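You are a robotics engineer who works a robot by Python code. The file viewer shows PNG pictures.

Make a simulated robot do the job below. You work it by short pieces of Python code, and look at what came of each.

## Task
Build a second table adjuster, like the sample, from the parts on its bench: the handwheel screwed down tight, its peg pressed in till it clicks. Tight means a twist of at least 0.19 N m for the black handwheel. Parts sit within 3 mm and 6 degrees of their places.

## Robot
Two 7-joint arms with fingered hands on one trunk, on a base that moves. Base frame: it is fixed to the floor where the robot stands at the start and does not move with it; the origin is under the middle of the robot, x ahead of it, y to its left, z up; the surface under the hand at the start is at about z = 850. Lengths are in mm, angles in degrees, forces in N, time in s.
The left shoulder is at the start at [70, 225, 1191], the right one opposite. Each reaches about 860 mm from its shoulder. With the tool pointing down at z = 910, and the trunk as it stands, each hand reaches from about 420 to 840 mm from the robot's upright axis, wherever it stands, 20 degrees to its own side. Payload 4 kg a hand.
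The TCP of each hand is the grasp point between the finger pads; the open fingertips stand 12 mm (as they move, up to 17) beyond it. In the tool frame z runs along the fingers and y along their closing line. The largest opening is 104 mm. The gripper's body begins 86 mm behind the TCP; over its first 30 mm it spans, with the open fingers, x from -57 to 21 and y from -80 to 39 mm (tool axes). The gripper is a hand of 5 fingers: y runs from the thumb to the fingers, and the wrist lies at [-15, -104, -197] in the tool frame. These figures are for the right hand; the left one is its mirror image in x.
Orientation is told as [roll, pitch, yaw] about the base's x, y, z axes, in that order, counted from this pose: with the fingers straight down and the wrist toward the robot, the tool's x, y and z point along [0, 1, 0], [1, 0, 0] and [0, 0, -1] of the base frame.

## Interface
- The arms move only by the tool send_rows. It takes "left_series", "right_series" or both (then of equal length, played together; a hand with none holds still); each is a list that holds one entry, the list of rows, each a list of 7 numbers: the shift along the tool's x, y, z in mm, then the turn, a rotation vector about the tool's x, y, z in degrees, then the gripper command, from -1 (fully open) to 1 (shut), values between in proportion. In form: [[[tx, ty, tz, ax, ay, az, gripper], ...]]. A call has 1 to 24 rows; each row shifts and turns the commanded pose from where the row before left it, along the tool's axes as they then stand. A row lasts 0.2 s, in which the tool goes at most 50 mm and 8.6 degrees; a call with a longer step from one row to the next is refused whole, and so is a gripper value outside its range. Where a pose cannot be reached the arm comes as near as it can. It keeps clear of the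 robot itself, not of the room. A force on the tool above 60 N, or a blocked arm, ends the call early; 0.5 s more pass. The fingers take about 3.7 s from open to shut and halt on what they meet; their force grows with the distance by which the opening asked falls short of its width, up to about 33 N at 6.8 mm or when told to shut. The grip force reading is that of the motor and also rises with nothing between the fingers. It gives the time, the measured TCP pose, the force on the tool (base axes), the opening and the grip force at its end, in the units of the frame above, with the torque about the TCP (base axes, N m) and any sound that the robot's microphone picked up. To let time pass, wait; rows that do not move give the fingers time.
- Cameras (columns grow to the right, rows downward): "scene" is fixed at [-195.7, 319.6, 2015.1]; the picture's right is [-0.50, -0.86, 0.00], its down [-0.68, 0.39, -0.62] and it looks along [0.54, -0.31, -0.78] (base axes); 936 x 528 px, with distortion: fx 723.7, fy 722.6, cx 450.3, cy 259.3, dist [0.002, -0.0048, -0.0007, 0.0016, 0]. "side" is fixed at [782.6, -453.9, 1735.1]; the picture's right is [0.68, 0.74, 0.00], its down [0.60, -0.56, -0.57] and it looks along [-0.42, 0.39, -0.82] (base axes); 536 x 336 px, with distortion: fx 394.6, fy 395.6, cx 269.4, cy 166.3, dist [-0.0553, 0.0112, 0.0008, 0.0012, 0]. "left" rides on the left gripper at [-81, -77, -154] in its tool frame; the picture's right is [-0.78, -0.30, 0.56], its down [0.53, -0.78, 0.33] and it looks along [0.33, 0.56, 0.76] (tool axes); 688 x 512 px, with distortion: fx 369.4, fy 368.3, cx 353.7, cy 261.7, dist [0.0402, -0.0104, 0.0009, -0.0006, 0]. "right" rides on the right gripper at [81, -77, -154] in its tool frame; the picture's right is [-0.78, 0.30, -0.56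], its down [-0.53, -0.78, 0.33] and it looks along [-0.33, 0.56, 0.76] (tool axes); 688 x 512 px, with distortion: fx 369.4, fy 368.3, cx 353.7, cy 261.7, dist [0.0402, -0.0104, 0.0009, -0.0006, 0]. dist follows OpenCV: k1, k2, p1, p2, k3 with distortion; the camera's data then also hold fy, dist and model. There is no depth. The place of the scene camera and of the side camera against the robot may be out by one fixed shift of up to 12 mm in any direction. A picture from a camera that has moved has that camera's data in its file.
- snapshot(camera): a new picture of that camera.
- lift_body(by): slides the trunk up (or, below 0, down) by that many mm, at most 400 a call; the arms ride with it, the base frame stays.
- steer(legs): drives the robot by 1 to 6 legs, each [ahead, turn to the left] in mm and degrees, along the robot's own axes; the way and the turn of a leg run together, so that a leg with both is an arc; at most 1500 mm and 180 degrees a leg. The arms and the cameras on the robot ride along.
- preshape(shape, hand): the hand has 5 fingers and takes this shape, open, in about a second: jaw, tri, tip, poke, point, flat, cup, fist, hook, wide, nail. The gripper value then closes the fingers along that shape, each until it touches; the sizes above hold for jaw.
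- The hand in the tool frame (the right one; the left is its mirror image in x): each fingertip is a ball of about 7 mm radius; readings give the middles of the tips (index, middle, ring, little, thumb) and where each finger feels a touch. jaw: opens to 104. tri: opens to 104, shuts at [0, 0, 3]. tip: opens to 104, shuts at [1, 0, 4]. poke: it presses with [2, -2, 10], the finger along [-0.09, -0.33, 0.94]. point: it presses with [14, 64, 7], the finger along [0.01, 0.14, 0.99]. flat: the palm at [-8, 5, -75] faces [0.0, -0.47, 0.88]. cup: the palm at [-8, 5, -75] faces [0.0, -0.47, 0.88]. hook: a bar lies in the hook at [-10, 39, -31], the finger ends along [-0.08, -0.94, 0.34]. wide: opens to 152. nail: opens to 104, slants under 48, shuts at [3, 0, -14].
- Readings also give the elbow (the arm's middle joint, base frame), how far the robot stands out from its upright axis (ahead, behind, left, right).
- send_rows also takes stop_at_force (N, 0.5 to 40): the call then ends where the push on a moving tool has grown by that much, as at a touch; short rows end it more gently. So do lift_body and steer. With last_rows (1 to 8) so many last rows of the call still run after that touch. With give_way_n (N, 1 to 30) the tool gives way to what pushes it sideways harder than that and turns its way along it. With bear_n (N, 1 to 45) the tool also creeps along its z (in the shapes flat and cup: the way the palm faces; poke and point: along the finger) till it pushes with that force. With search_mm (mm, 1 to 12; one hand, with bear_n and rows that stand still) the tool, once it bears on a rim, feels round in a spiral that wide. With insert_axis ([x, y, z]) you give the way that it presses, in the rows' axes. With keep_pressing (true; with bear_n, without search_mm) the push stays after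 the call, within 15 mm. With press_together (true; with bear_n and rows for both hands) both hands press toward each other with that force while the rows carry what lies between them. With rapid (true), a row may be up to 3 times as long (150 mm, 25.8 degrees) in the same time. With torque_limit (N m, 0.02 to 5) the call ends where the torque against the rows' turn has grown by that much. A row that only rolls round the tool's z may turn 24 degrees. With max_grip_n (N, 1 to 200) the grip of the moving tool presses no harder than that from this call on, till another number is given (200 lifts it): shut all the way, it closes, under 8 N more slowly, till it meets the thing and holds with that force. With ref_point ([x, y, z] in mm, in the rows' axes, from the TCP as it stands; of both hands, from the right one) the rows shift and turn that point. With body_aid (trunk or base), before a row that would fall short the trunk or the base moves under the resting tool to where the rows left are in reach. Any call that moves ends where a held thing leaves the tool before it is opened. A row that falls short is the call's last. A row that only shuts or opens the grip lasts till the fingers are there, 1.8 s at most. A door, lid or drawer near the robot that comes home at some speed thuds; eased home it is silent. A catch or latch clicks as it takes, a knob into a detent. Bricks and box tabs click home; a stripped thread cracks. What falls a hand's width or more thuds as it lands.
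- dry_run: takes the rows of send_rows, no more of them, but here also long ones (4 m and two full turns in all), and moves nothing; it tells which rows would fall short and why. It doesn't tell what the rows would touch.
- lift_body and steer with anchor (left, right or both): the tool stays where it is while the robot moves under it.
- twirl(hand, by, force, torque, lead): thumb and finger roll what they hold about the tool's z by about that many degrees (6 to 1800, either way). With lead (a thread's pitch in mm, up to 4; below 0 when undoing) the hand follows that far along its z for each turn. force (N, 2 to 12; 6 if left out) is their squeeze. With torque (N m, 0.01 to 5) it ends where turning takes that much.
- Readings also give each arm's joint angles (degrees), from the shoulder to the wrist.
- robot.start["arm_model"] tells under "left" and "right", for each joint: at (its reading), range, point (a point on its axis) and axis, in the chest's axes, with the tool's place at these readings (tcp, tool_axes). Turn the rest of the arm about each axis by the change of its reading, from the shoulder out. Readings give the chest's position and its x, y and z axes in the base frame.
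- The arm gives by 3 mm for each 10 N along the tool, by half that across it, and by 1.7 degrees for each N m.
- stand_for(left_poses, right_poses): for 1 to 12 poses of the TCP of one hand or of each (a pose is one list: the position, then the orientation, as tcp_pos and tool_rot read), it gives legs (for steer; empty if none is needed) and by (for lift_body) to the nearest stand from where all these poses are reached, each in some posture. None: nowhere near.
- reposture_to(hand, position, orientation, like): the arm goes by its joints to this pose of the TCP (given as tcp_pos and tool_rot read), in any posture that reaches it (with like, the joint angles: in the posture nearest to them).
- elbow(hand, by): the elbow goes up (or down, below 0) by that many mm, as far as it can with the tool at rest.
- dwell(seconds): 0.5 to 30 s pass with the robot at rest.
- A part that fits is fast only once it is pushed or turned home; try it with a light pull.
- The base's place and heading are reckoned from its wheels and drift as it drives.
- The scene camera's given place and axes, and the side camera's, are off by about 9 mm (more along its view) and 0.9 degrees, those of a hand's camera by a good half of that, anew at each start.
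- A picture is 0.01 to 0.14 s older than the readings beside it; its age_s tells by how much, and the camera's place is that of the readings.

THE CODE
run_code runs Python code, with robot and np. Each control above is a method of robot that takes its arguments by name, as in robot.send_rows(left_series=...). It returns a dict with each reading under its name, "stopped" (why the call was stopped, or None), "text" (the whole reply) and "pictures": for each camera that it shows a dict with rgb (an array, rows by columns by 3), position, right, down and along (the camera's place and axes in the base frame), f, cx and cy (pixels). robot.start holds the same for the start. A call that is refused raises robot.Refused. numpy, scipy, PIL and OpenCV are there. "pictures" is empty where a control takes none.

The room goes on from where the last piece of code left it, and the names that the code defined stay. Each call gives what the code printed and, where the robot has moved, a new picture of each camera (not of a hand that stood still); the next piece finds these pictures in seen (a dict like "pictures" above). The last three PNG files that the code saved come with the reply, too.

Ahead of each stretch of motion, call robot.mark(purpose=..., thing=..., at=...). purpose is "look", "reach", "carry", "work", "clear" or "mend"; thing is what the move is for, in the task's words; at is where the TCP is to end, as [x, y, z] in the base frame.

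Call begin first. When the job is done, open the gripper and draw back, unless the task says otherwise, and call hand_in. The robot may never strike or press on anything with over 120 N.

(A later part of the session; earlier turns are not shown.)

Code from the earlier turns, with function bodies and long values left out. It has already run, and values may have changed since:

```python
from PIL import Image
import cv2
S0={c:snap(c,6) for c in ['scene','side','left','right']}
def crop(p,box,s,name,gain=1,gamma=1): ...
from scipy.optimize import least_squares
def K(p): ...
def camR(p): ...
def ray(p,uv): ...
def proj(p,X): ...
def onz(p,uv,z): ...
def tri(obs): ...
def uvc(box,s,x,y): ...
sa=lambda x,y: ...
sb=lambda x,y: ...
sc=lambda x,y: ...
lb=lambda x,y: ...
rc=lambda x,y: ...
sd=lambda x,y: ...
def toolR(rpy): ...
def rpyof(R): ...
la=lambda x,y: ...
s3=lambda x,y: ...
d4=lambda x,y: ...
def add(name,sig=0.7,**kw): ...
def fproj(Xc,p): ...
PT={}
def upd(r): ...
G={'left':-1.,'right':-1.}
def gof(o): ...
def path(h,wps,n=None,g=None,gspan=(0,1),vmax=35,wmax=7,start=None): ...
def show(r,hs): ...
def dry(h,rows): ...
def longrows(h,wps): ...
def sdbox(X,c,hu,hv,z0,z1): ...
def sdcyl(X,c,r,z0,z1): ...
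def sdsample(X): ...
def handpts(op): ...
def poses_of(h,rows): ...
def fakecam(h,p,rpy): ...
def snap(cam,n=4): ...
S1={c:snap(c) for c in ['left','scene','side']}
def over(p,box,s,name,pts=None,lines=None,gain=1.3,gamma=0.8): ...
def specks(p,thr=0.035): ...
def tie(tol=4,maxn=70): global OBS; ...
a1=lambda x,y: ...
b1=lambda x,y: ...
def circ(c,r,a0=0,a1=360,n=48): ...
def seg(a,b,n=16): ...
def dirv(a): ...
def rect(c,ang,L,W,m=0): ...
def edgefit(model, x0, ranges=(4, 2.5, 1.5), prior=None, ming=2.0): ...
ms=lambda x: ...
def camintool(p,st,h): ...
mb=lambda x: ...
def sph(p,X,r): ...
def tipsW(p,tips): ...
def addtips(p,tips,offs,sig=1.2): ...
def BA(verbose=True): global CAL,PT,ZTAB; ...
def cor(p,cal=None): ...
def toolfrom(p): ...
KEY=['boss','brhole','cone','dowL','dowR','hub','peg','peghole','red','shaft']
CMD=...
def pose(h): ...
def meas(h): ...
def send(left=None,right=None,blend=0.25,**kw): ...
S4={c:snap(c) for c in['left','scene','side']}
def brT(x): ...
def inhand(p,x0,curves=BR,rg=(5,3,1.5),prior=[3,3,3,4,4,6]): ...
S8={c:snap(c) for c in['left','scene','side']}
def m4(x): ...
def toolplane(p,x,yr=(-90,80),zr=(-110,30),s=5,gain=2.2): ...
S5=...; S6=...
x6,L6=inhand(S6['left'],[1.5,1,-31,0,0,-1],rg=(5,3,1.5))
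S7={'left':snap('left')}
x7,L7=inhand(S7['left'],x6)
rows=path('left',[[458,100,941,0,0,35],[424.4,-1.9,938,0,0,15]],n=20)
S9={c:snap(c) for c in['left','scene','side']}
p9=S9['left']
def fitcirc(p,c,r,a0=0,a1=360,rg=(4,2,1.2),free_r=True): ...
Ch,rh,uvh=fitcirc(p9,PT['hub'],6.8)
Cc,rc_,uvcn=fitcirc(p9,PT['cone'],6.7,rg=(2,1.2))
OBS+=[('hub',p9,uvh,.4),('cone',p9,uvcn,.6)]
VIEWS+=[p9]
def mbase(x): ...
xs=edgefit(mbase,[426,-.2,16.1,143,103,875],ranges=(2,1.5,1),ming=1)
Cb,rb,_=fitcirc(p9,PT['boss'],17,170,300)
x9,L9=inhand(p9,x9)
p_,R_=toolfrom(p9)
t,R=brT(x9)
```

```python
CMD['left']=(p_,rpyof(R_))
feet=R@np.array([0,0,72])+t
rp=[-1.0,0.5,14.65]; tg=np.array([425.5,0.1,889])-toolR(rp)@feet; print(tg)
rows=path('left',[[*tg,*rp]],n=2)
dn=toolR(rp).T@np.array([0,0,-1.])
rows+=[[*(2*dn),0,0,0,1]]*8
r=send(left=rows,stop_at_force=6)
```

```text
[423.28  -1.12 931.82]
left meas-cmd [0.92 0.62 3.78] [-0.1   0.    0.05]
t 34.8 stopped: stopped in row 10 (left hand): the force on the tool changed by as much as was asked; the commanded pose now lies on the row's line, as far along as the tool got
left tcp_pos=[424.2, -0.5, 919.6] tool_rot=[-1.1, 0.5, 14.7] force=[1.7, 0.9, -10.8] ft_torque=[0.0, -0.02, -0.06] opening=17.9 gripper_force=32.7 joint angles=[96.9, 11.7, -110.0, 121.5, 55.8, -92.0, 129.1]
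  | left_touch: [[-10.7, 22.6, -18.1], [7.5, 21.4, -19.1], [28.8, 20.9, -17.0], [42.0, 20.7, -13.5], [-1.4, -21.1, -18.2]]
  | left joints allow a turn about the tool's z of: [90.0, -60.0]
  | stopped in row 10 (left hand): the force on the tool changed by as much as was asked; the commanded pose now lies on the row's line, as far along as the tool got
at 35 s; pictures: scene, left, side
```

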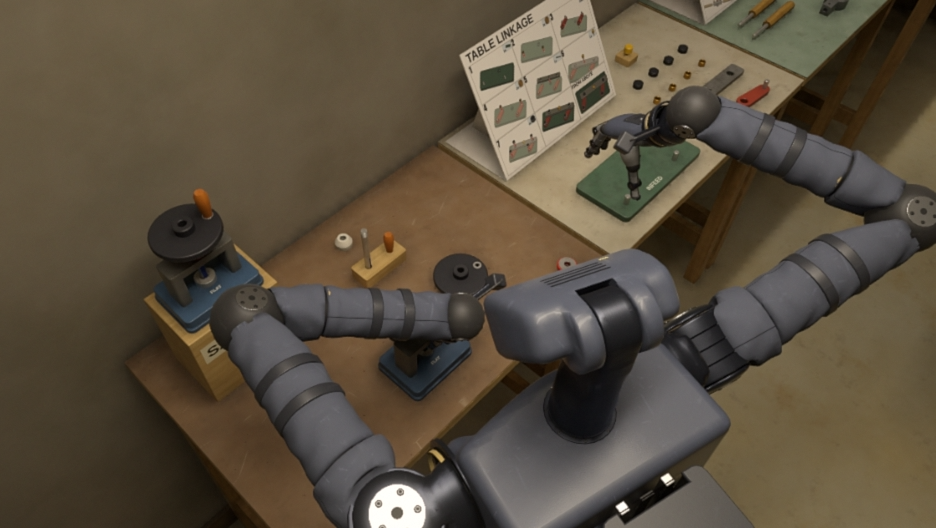

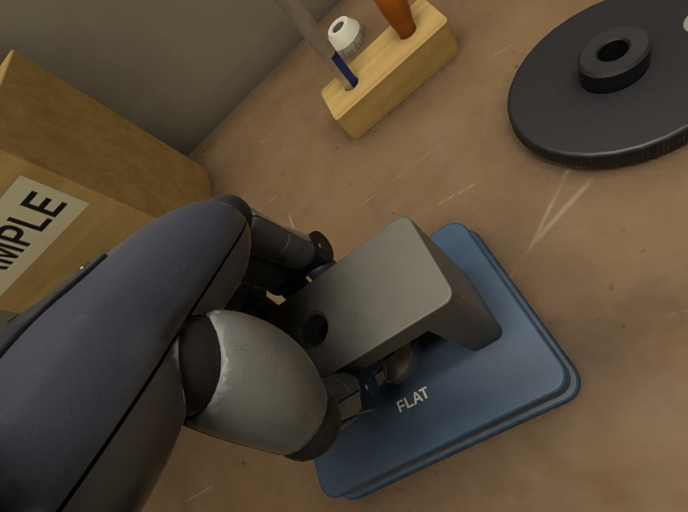

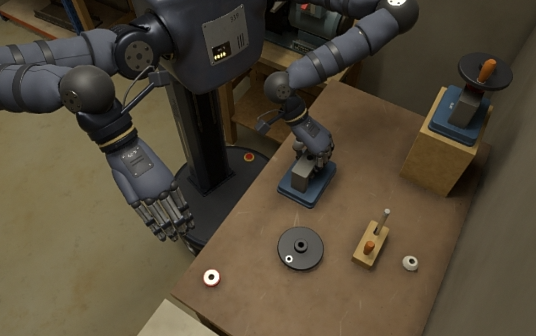

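```python
robot.mark(purpose='work',thing='bridge',at=[424,-1,913])
r=send(left=[[*(1.5*dn),0,0,0,1]]*7,stop_at_force=20)
S10={c:snap(c) for c in['left']}
x10,L10=inhand(S10['left'],x9); p_,R_=toolfrom(S10['left']); t,R=brT(x10)
print('tool',p_,rpyof(R_)); print('bridge top',R_@t+p_,'feet',(np.array([[-48,0,72],[0,0,72],[48,0,72]])@R.T+t)@R_.T+p_,rpyof(R_@R))
crop(S10['left'],(360,200,600,440),4,'a.png',1.7,.8);
```

```text
left meas-cmd [-0.7  -0.98  0.9 ] [ 0.1 -0.2 -0.4]
t 36.7 stopped: None
left tcp_pos=[423.5, -1.5, 910.0] tool_rot=[-1.0, 0.3, 14.3] force=[0.8, -1.3, -5.9] ft_torque=[0.11, -0.11, -0.22] opening=15.5 gripper_force=33.2 joint angles=[95.9, 11.3, -111.0, 121.0, 54.4, -91.7, 129.3]
  | left_touch: [[-7.8, 22.3, -26.5], [10.4, 22.8, -25.3], [30.5, 22.8, -24.4], [41.7, 21.8, -12.9], [-1.3, -18.4, -27.4]]
  | left joints allow a turn about the tool's z of: [90.0, -60.0]
fit [  0.96   1.64 -29.41  -2.59   1.91  -2.66] mad 0.18 n 76
tool [423.55  -0.8  909.91] [-0.88  0.27 14.38]
bridge top [424.92   1.01 939.3 ] feet [[441.44 -42.83 866.54]
 [427.34   3.05 867.37]
 [413.25  48.93 868.19]] [ 0.98 -2.32 17.04]
at 37 s; pictures: scene, left, side, a.png
```

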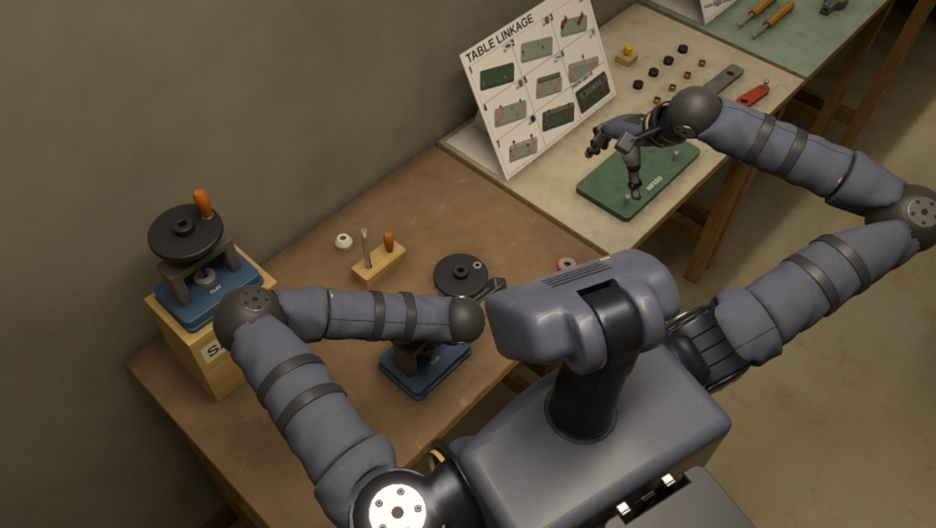

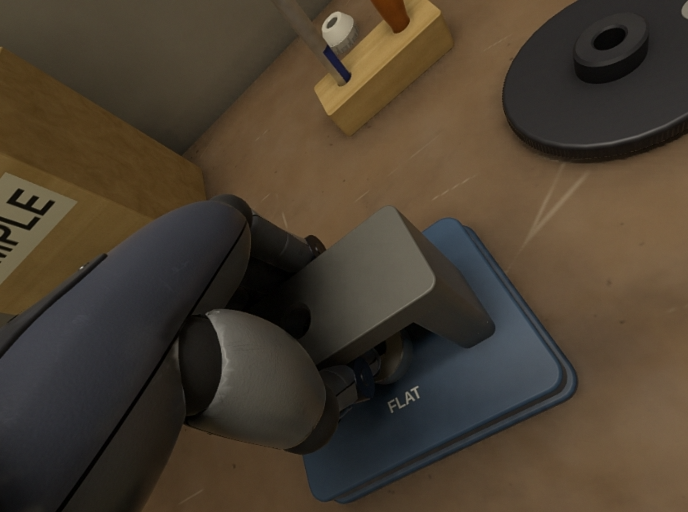

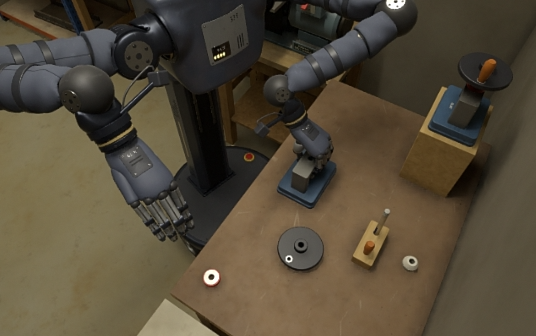

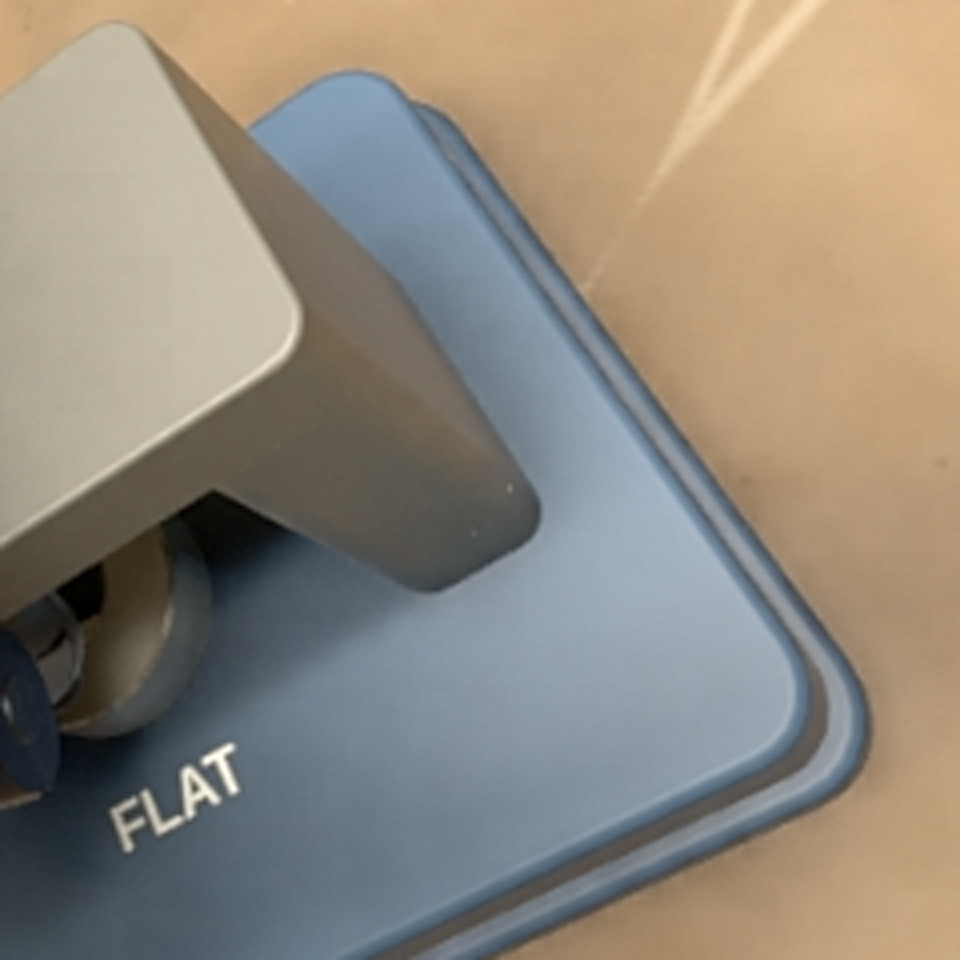

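```python
VIEWS+=[S10['left']]; tie(3); BA(KEY)
x10,L10=inhand(S10['left'],[.5,1.5,-37.5,-.7,.8,-1.9]); p_,R_=toolfrom(S10['left']); t,R=brT(x10)
print('tool',p_,rpyof(R_)); print('bridge top',R_@t+p_,'feet',(np.array([[-48,0,72],[0,0,72],[48,0,72]])@R.T+t)@R_.T+p_,rpyof(R_@R))
def sideview(p,c,zr,w=20,s=10,gain=1.6,grid=True,axis=None):
    q=cor(p); c=np.array(c,float); ax=np.array([0,0,1.]) if axis is None else np.array(axis)
    d=c-q['position']; d-=ax*(d@ax); d/=np.linalg.norm(d); e=np.cross(d,ax)
    U,Z=np.meshgrid(np.arange(-w,w,1/s),np.arange(zr[1],zr[0],-1/s))
    X=c+U.reshape(-1,1)*e+(Z.reshape(-1,1)-c[2])*ax; uv=fproj((X-q['position'])@camR(q),q).astype(np.float32)
    a=cv2.remap(p['f32'].astype(np.float32),uv[:,0].reshape(U.shape),uv[:,1].reshape(U.shape),cv2.INTER_CUBIC)
    a=(np.clip(a/255*gain,0,1)**.8*255).astype(np.uint8)
    if grid:
        for z in range(int(np.ceil(zr[0]/10)*10),int(zr[1]),10):
            y=int((zr[1]-z)*s); cv2.line(a,(0,y),(45,y),(0,255,0),1); cv2.putText(a,str(z),(2,y-2),0,.4,(0,255,0)); cv2.drawMarker(a,(w*s,y),(0,255,0),0,5)
        cv2.putText(a,'az %.1f'%np.degrees(np.arctan2(-d[1],-d[0])),(50,12),0,.45,(0,255,0))
    return a
Image.fromarray(np.hstack([sideview(p,PT['shaft'],(865,1000),16,9) for p in(S0['left'],S0['right'],S9['left'],S10['left'],S0['side'],S0['scene'])])).save('a.png')
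```

```text
specks [31, 35, 26, 17, 14, 30, 28, 18, 18] ties 49 [22, 9, 21, 15, 11, 28, 25, 15, 16]
cost 34.1 n 338 zt 848.57 1.12
scene [ 4.4  -1.65  0.78  0.1   0.25  0.  ] [4.87 4.93 3.15 0.2  0.2  0.13]
side [-3.69  0.07 -6.41 -0.11 -0.19 -0.38] [4.2  4.65 2.48 0.27 0.24 0.18]
left [ 0.25 -3.04  9.86  0.34 -0.22  0.36] [0.41 0.44 0.82 0.1  0.1  0.11]
right [ 1.68  0.24  0.13 -0.21 -0.14  0.08] [0.86 0.82 1.25 0.18 0.2  0.16]
 view left [-0.28  0.33 -0.87 -0.05 -0.02  0.04]
 view left [-0.1   0.77  0.19 -0.01 -0.05  0.04]
 view left [ 0.87 -0.04 -0.49 -0.01  0.04  0.06]
boss [425.78   0.41 888.19] [1.01 0.97 1.8 ]
brhole [528.05 199.23 920.83] [0.54 0.92 1.34]
cone [754.69  11.97 869.97] [1.13 0.86 1.28]
dowL [412.62  46.07 884.51] [1.01 1.   1.62]
dowR [439.3  -46.26 884.52] [1.01 0.95 1.61]
hub [ 553.85 -152.78  878.08] [0.91 0.73 1.22]
peg [670.1  -53.66 927.55] [1.08 0.87 1.39]
peghole [ 557.23 -193.52  864.43] [1.09 0.81 1.66]
red [ 469.44 -354.55  861.14] [1.23 1.08 2.07]
shaft [653.89   1.44 986.93] [0.91 0.77 1.39]
fit [  1.44   3.18 -38.93  -0.25   0.45  -2.06] mad 0.12 n 86
tool [423.25  -1.82 909.78] [-0.88  0.31 14.33]
bridge top [426.03   0.99 948.66] feet [[439.63 -45.59 877.01]
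 [426.08   0.46 876.66]
 [412.54  46.51 876.31]] [-0.42  0.08 16.39]
at 37 s; pictures: a.png
```

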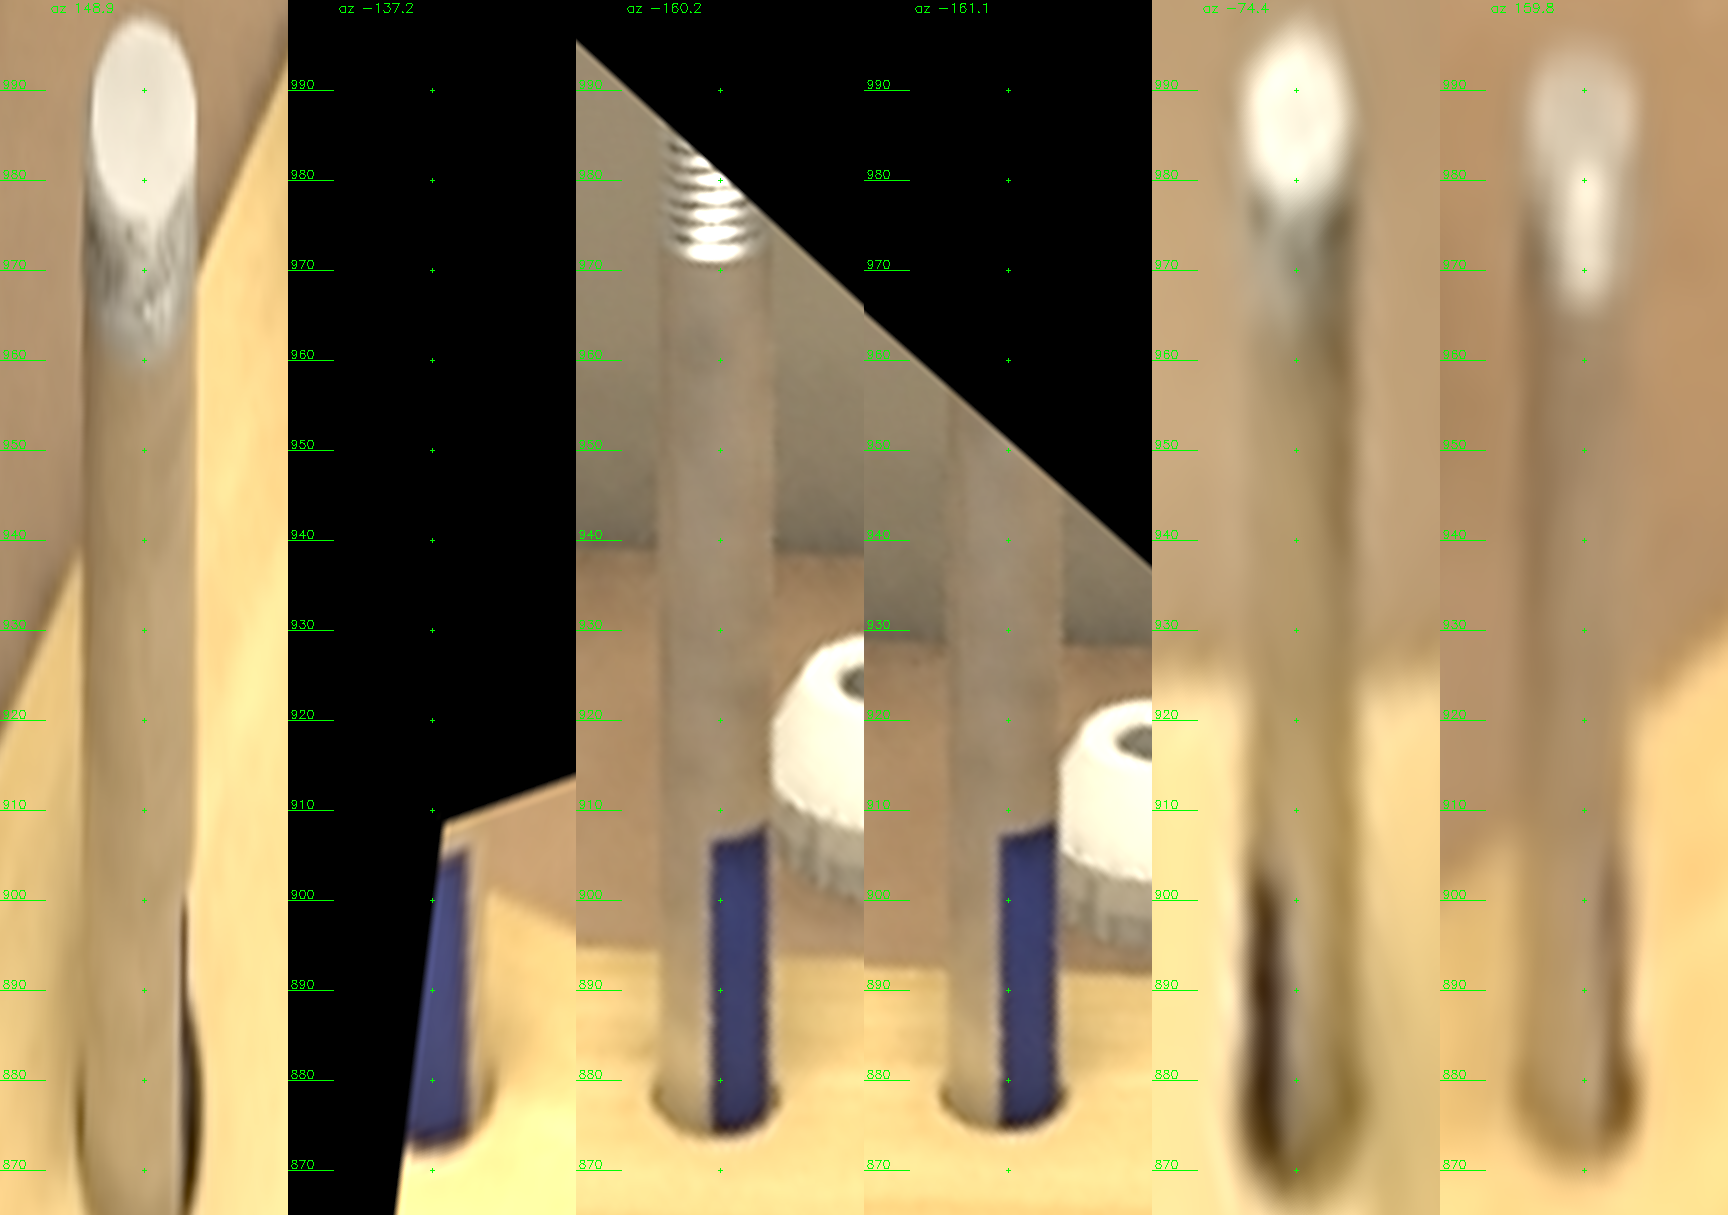

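```python
CMD['left']=(np.array([423.6,-1.3,909.7]),np.array([-.95,.35,14.4]))
import io,contextlib
def dry(h,rows): print(robot.dry_run(**{h+'_series':[rows]})['text'].split('\n')[0])
for y0 in(0,15,30,45):
    print(y0); dry('left',longrows('left',[[425,0,975,0,0,14],[560,0,1020,0,0,y0],[654,1,1015,0,0,y0],[654,1,965,0,0,y0],[654,1,1010,0,0,y0],[540,1,1075,0,0,y0-20],[426,0,1075,0,0,y0-39],[426,0,975,0,0,y0-39]]))
```

```text
0
every row is in reach
15
every row is in reach
30
every row is in reach
45
every row is in reach
at 37 s; pictures: scene, side
```

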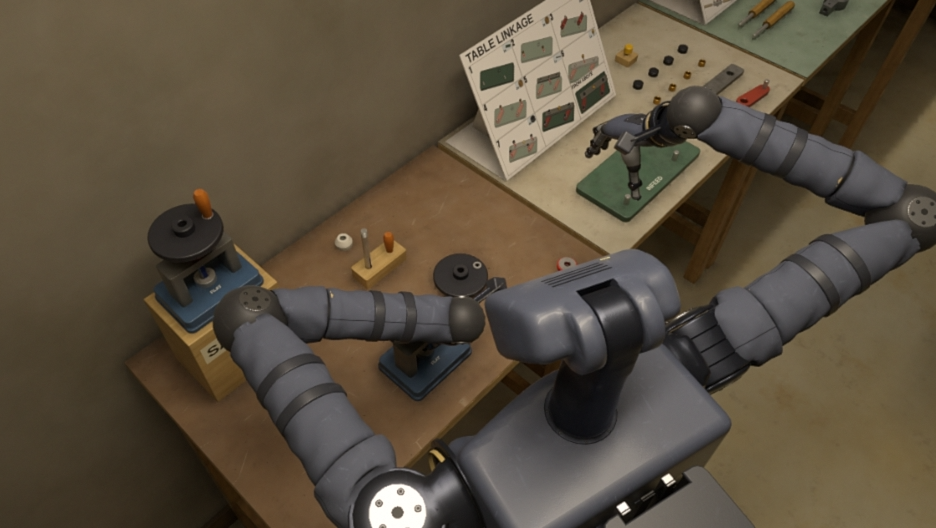

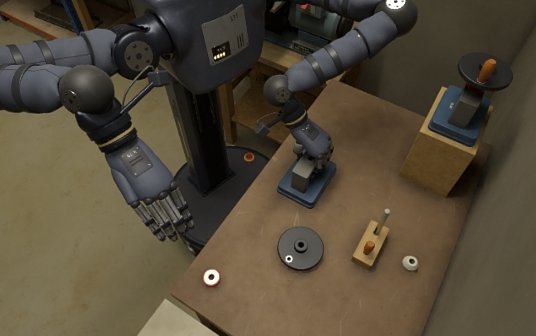

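```python
robot.mark(purpose='clear',thing='bridge',at=[426,0,975])
r=send(left=[[0,0,0,0,0,0,gof(66)]],blend=.3)
if r['left_opening']>56:
    robot.mark(purpose='reach',thing='spindle',at=[654,1.5,968])
    rows=path('left',[[425,0,945,0,0,15],[428,0,972,0,0,15],[530,0,1012,0,0,15],[652,1.5,1016,0,0,15]],n=13,g=-1,gspan=(.3,1))
    for p,R,o in poses_of('left',rows)[:6]: print(p,o)
    r=send(left=rows)
    r=upd(robot.preshape(shape='tri',hand='left')); G['left']=-1; show(r,['left']); print(r['left_fingertips'])
    S11={c:snap(c) for c in['left','scene','side']}
```

```text
left meas-cmd [-0.4  0.4  1.3] [-0.15  0.25  0.2 ]
t 39.9 stopped: None
left tcp_pos=[423.2, -0.9, 911.0] tool_rot=[-1.1, 0.6, 14.6] force=[-0.4, -0.6, 0.4] ft_torque=[-0.01, 0.01, -0.01] opening=65.2 gripper_force=0.1 joint angles=[95.8, 11.7, -110.8, 121.0, 54.5, -91.6, 129.1]
  | left_mean force: [-0.1, -0.24, -1.79]
  | right_mean force: [0.03, 0.01, -0.09]
  | left joints allow a turn about the tool's z of: [90.0, -60.0]
[423.79  -0.55 922.98] 66.0
[424.73  -0.03 940.69] 66.0
[426.57   0.   963.91] 66.0
[433.42   0.   980.53] 66.41758241758242
[454.67   0.   993.94] 70.59340659340658
[ 486.14    0.   1004.62] 74.76923076923077
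left meas-cmd [-0.6  2.5 -1.4] [-0.6  0.2 -0.1]
t 42.9 stopped: None
left tcp_pos=[651.4, 4.0, 1014.6] tool_rot=[-0.6, 0.2, 14.9] force=[0.3, -0.4, 0.7] ft_torque=[0.01, -0.01, -0.03] opening=99.6 gripper_force=0.1 joint angles=[100.8, 9.7, -101.9, 75.4, 65.9, -77.3, 85.5]
  | left joints allow a turn about the tool's z of: [120.0, -60.0]
t 43.8 stopped: None
left tcp_pos=[651.0, 4.2, 1014.9] tool_rot=[-0.5, -0.1, 15.0] force=[-0.5, 0.4, 0.4] ft_torque=[0.02, -0.04, 0.0] opening=98.3 gripper_force=0.0 joint angles=[100.8, 9.8, -102.0, 75.7, 65.8, -77.3, 85.7]
[[-7.8, 57.5, 3.5], [8.9, 58.8, 4.4], [25.1, -7.9, -49.5], [35.9, -8.8, -56.6], [0.1, -60.3, 2.6]]
at 44 s; pictures: scene, left, side
```

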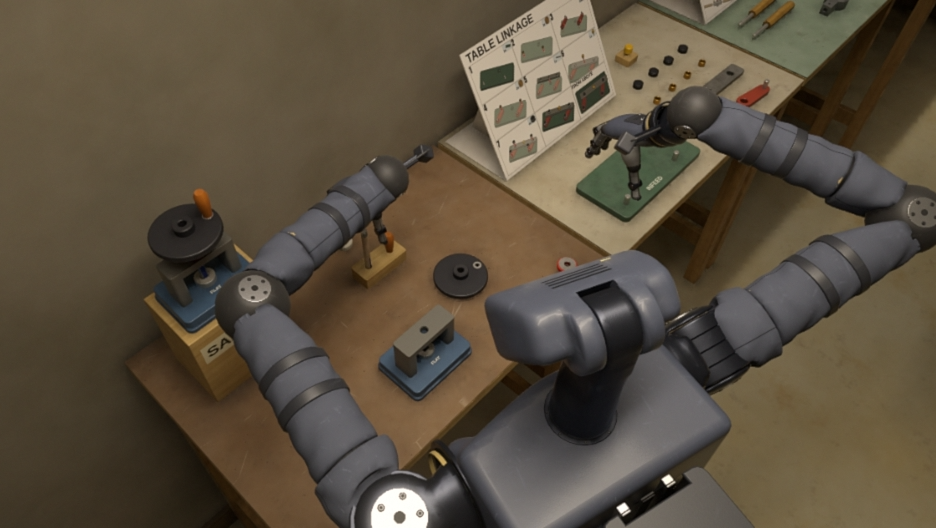

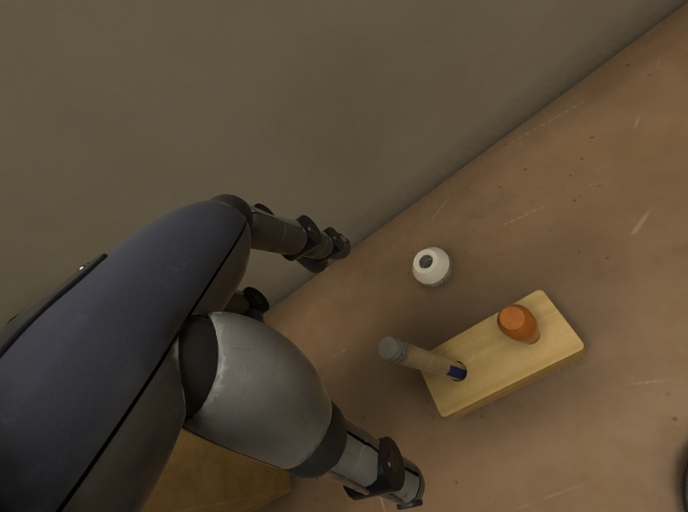

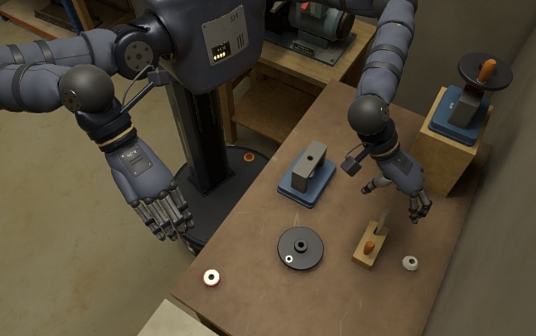

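```python
S11={c:snap(c) for c in['left','scene','side']}
p11=S11['left']; VIEWS+=[p11]; tie(3); BA([])
Cs,rs,uvs=fitcirc(p11,PT['shaft'],5.7); Cc,rc_,uvcn=fitcirc(p11,PT['cone'],6.4,rg=(2.5,1.2)); Cp,rp_,uvp=fitcirc(p11,PT['peg'],7.5,rg=(3,2,1.2))
OBS+=[('shaft',p11,uvs,.4),('cone',p11,uvcn,.4),('peg',p11,uvp,.5)]
for c in('scene','side'):
    C,r_,uv=fitcirc(S11[c],[425.7,.3,948],6.8,rg=(1.5,1)); OBS.append(('bh2',S11[c],uv,.4))
BA(KEY+['bh2'])
print(toolfrom(p11)[0],rpyof(toolfrom(p11)[1]))
over(p11,(360,230,600,430),5,'a.png',PT,[circ(Cs,rs),circ(Cc,rc_),circ(Cp,rp_)],1.5,.8)
Image.fromarray(np.hstack([sideview(p,PT['shaft'],(865,1000),16,9) for p in(S0['left'],S9['left'],p11)]+[sideview(p,PT['peg'],(865,1000),16,9) for p in(S0['right'],S9['left'],p11)])).save('b.png')
L=rect([425.7,.3,948],106.3,116,42)+rect([425.7,.3,876],106.3,116,42)
Image.fromarray(np.hstack([over(S11['scene'],(370,295,480,405),8,'c.png',None,L),over(S11['side'],(265,125,353,213),10,'c.png',None,L)])).save('c.png')
```

```text
specks [31, 35, 26, 17, 14, 30, 28, 18, 18, 24] ties 58 [29, 10, 21, 15, 11, 28, 25, 16, 17, 20]
cost 37.8 n 380 zt 848.5 1.09
scene [ 3.95 -1.73  0.77  0.1   0.27  0.01] [4.82 4.9  3.11 0.2  0.2  0.13]
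side [-3.91  0.2  -6.44 -0.1  -0.18 -0.35] [4.19 4.64 2.41 0.27 0.24 0.17]
left [ 0.18 -3.02  9.86  0.34 -0.2   0.39] [0.38 0.41 0.81 0.09 0.09 0.11]
right [ 1.67  0.12  0.1  -0.24 -0.13  0.09] [0.85 0.79 1.22 0.17 0.2  0.16]
 view left [-0.08  0.78  0.18 -0.01 -0.05  0.03]
 view left [ 0.96 -0.08 -0.57 -0.02  0.03  0.04]
 view left [-0.51  0.07  0.19 -0.   -0.02  0.05]
fit [653.93   1.57   5.91] mad 0.2 n 49
fit [754.9   11.67   6.59] mad 0.1 n 51
fit [670.14 -54.03   7.04] mad 0.08 n 51
fit [425.68   0.16   7.15] mad 0.1 n 51
fit [425.24   0.39   6.87] mad 0.1 n 51
cost 38.1 n 387 zt 848.5 1.09
scene [ 4.05 -1.77  0.61  0.1   0.27  0.01] [4.69 4.88 3.09 0.2  0.19 0.13]
side [-3.84 -0.41 -6.53 -0.13 -0.19 -0.35] [4.13 4.2  2.4  0.25 0.24 0.17]
left [ 0.18 -3.02  9.87  0.34 -0.2   0.39] [0.38 0.41 0.81 0.09 0.09 0.11]
right [ 1.7   0.12  0.14 -0.24 -0.14  0.09] [0.85 0.79 1.21 0.17 0.2  0.16]
 view left [-0.45  0.16  0.19  0.01 -0.03  0.04]
 view scene [ 0.  0.  0. -0.  0. -0.]
 view side [ 0. -0. -0.  0.  0.  0.]
bh2 [425.44   0.26 948.4 ] [0.95 0.97 1.64]
boss [425.72   0.35 888.2 ] [0.99 0.95 1.78]
brhole [528.07 199.18 920.78] [0.52 0.91 1.33]
cone [754.76  11.72 869.8 ] [0.99 0.8  1.19]
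dowL [412.58  46.02 884.51] [0.99 0.98 1.59]
dowR [439.22 -46.33 884.53] [0.98 0.93 1.59]
hub [ 553.74 -152.91  878.05] [0.84 0.67 1.19]
peg [670.1  -53.98 927.4 ] [0.86 0.7  1.33]
peghole [ 557.08 -193.66  864.45] [1.02 0.75 1.63]
red [ 469.21 -354.62  861.24] [1.16 1.01 2.02]
shaft [653.75   1.36 987.18] [0.69 0.67 0.98]
[ 651.81    3.84 1014.77] [-0.35 -0.01 14.96]
at 44 s; pictures: a.png, b.png, c.png
```

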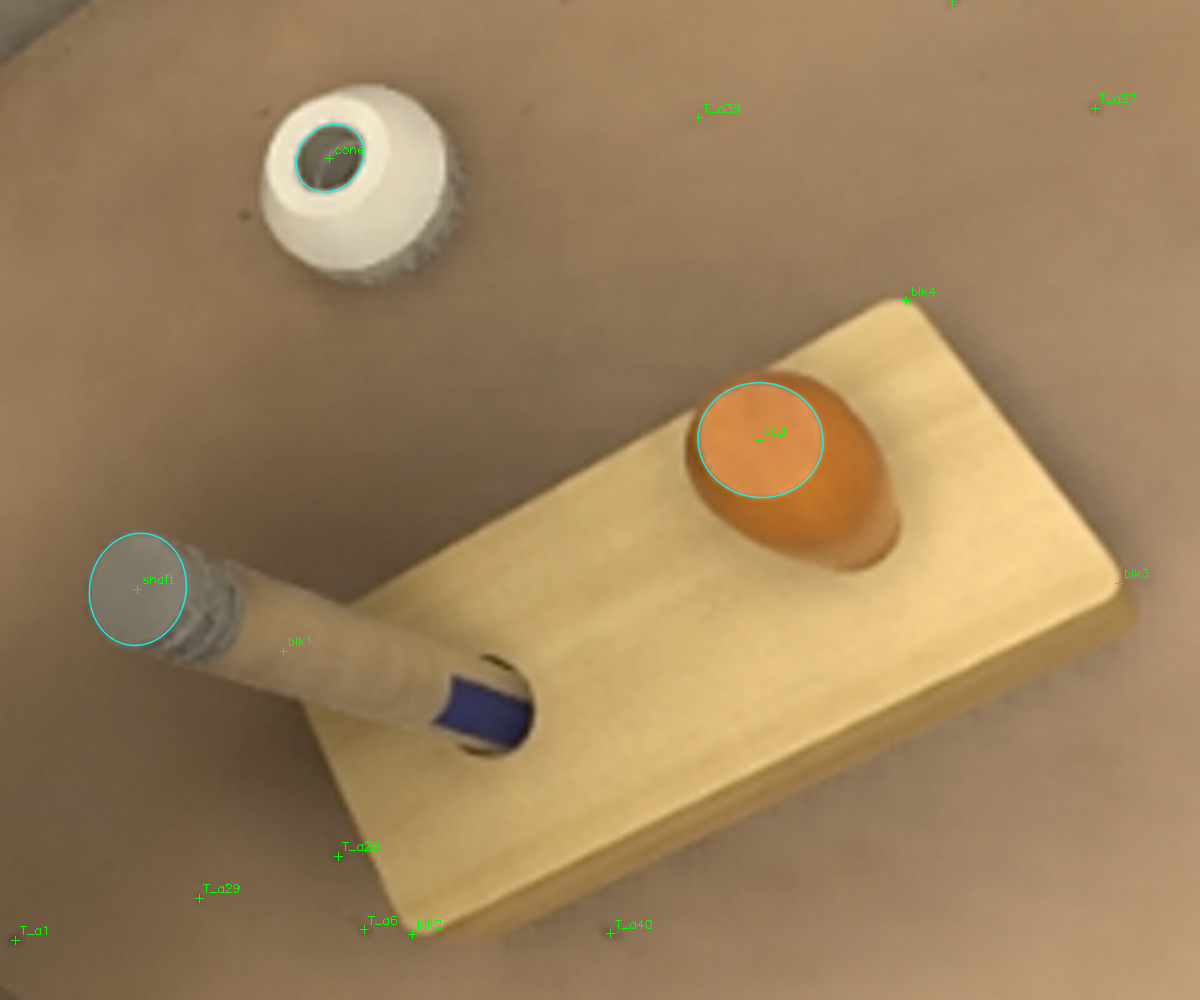

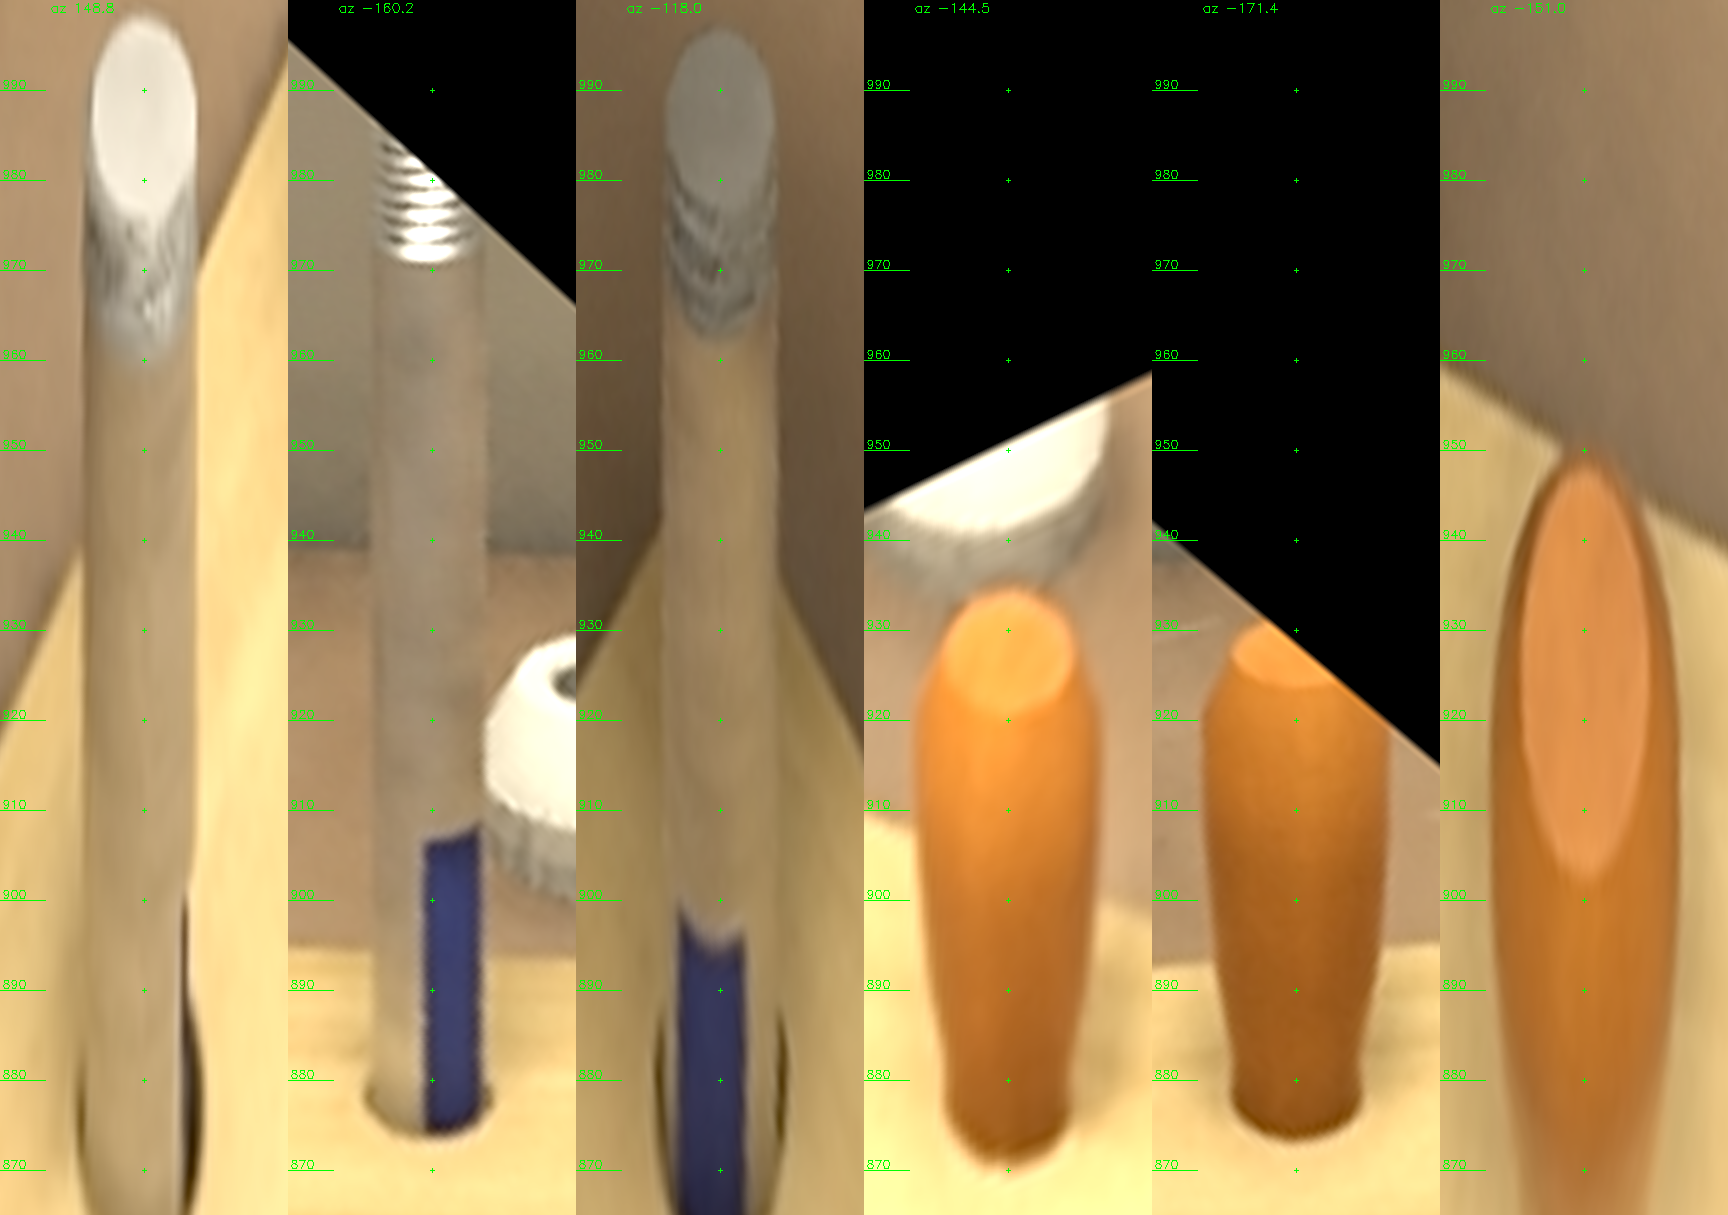

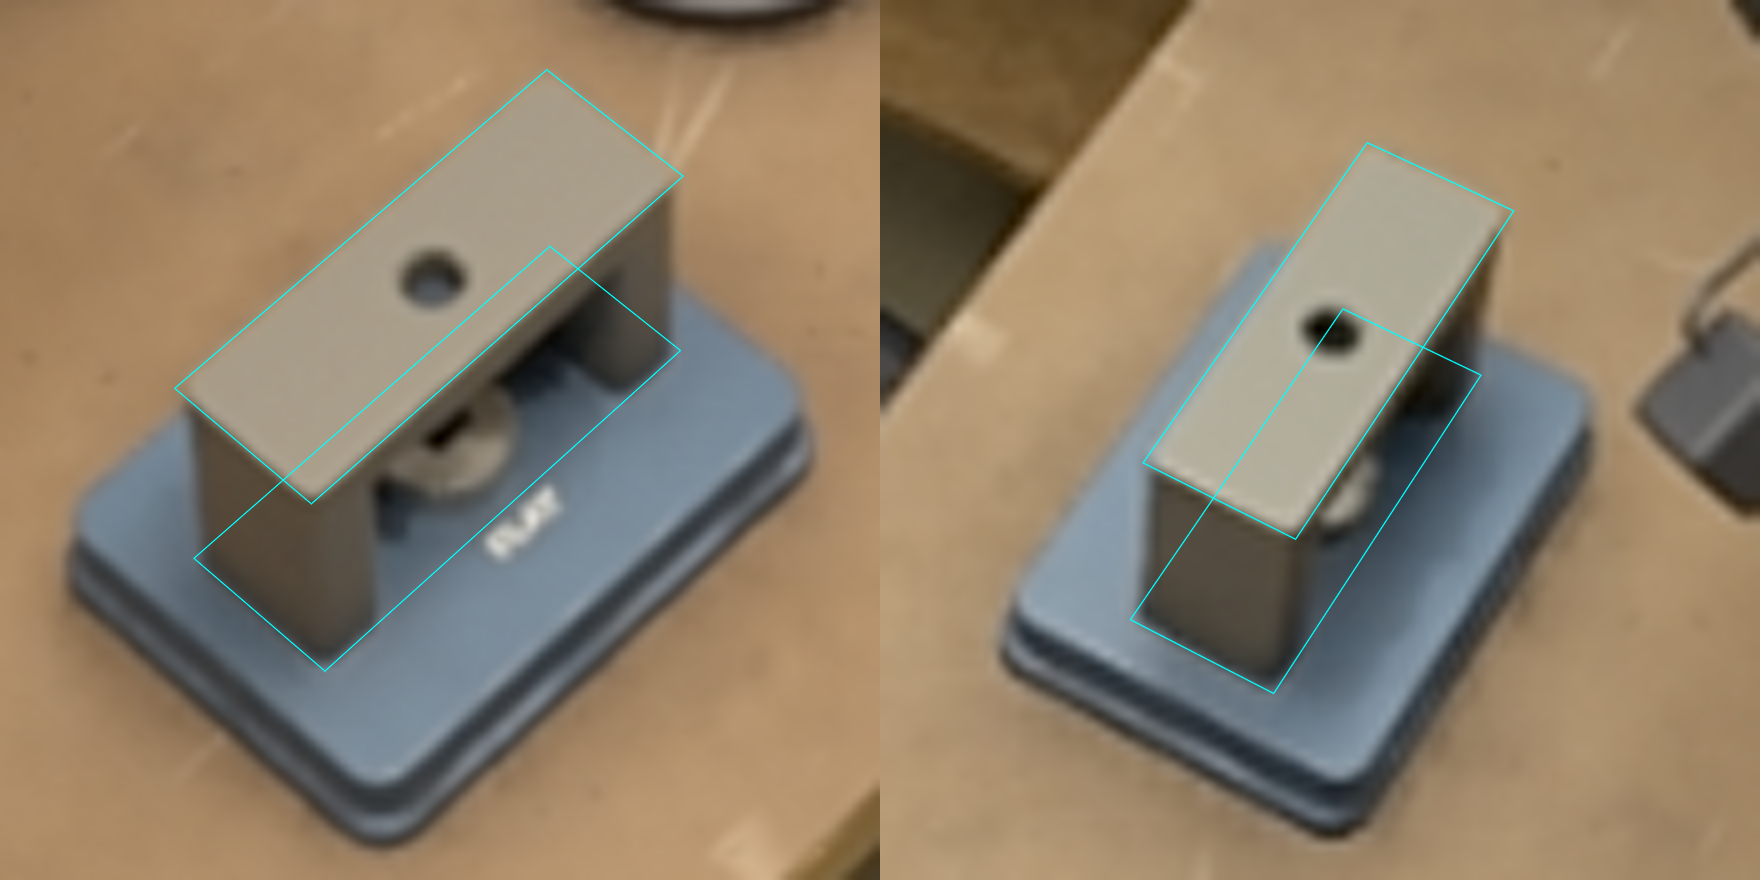

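```python
p_,R_=toolfrom(p11); CMD['left']=(p_,rpyof(R_))
gs=np.array([653.8,1.3,971])-0.3*dirv(105)
rows=path('left',[[gs[0],gs[1],998,0,0,15],[*gs,0,0,15]],n=10,g=gof(30))
r=send(left=rows); print(r['left_fingertips'])
S12={'left':snap('left')}; p12=S12['left']
def viewpose(p,extra=[],tol=3,quiet=False):
    # refine one picture's pose from the known specks
    if 'sp' not in p: p['sp']=specks(p)
    p['e']=np.zeros(6); q=cor(p); TP=np.array([v for k,v in PT.items() if k.startswith('T_a')]); M=list(extra)
    for uv in p['sp']:
        d=np.linalg.norm(TP-onz(q,uv,ZTAB),axis=1)
        if d.min()<tol: M.append((TP[d.argmin()],uv))
    if M:
        X=np.array([m[0] for m in M]);U=np.array([m[1] for m in M])
        def f(e):
            p['e']=e;q=cor(p); return np.r_[((fproj((X-q['position'])@camR(q),q)-U)/.4).ravel(),e/np.array([1,1,1,.13,.13,.13])]
        p['e']=least_squares(f,np.zeros(6),loss='cauchy',f_scale=3).x
    p_,R_=toolfrom(p)
    if not quiet: print('view',len(M),p['e'],'tool',p_,rpyof(R_))
    return p_,R_
Cs,rs,uvs=fitcirc(p12,PT['shaft'],5.8); p_,R_=viewpose(p12,[(PT['shaft'],uvs)]); print('shaft top in tool',R_.T@(PT['shaft']-p_))
over(p12,(260,230,500,430),4,'a.png',PT,[circ(PT['shaft'],5.9)],1.7,.8);
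```

```text
left meas-cmd [ 1.12 -0.41  2.  ] [0.  0.  0.3]
t 46.3 stopped: None
left tcp_pos=[655.0, 0.6, 973.0] tool_rot=[0.0, 0.0, 15.3] force=[-0.5, 0.3, -0.1] ft_torque=[-0.01, 0.0, 0.0] opening=51.8 gripper_force=2.6 joint angles=[96.9, 8.2, -104.7, 74.0, 62.8, -74.5, 88.2]
  | left joints allow a turn about the tool's z of: [120.0, -60.0]
[[-8.7, 55.2, 4.5], [9.4, 22.3, 4.1], [25.0, -7.1, -55.2], [35.6, -8.0, -61.8], [-0.4, -24.7, 2.7]]
fit [653.17   1.84   6.05] mad 0.23 n 48
view 21 [ 0.52 -0.58  0.41 -0.01 -0.13  0.04] tool [654.65   0.53 970.23] [ 0.07  0.05 15.26]
shaft top in tool [  1.06  -0.66 -16.95]
at 47 s; pictures: scene, left, side, a.png
```

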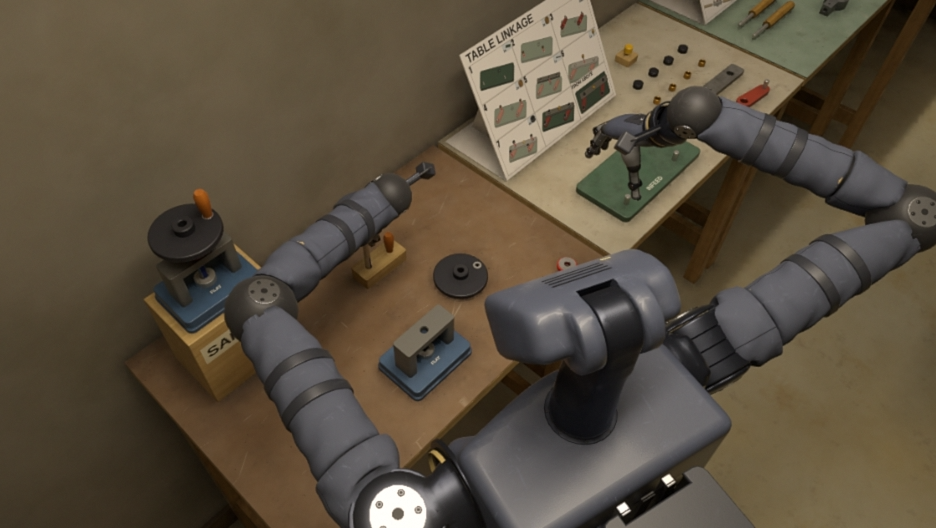

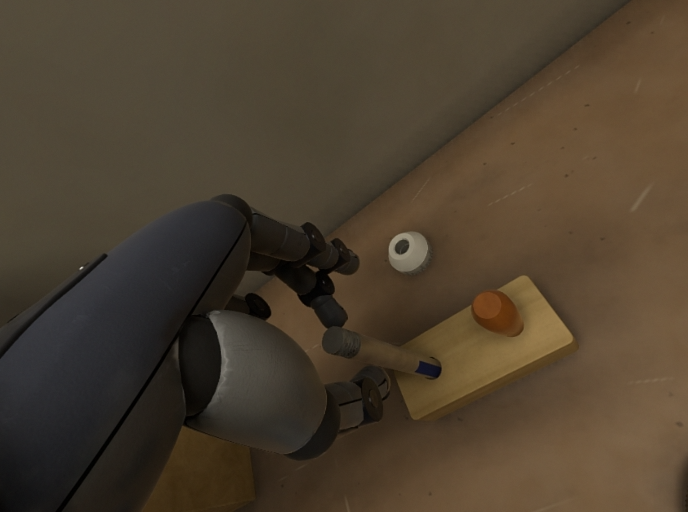

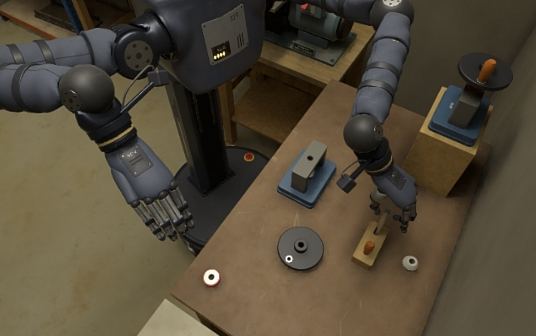

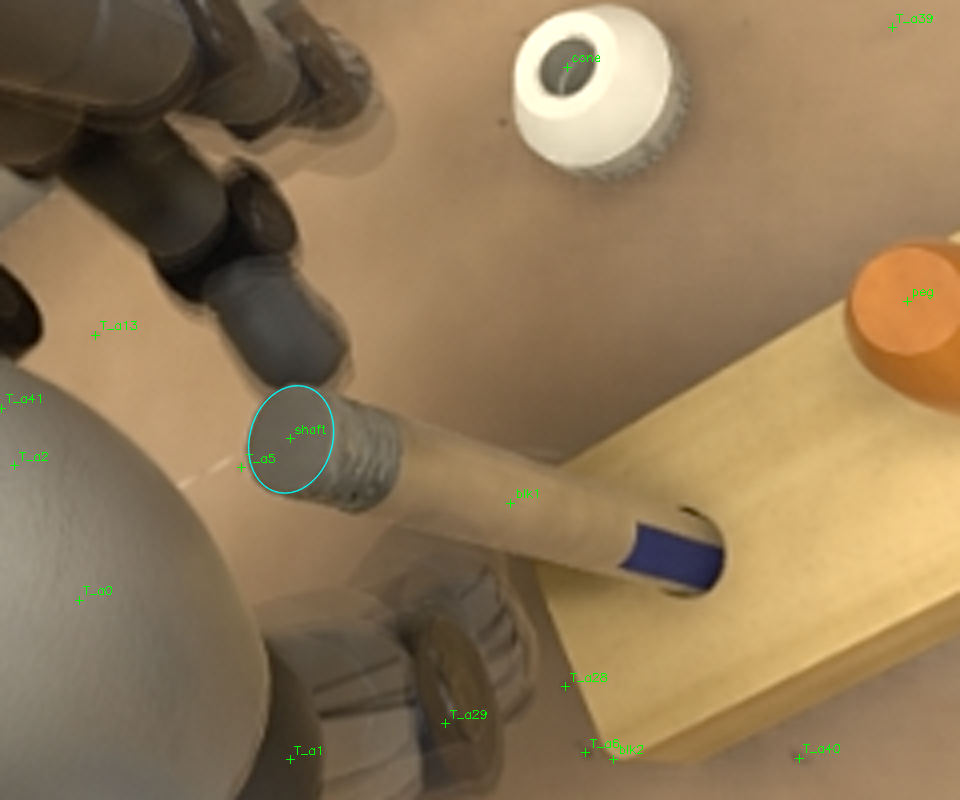

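```python
r=upd(robot.dwell(seconds=0.5)); show(r,['left']); print(r['left_fingertips'])
p=snap('left',2); crop(p,(200,190,500,470),3,'a.png',1.7,.8);
```

```text
t 47.9 stopped: None
left tcp_pos=[655.0, 0.7, 973.4] tool_rot=[0.0, 0.0, 15.3] force=[-0.2, -0.9, 0.2] ft_torque=[-0.02, 0.05, -0.03] opening=28.5 gripper_force=0.1 joint angles=[97.0, 8.2, -104.7, 74.0, 62.8, -74.5, 88.2]
  | left_mean force: [0.07, -0.11, 0.48]
  | right_mean force: [0.4, -0.09, -0.12]
[[-7.9, 19.7, 3.1], [9.1, 17.3, 2.3], [25.2, -7.2, -56.9], [36.9, -7.9, -62.5], [-1.1, -13.2, 0.7]]
at 48 s; pictures: scene, left, side, a.png
```

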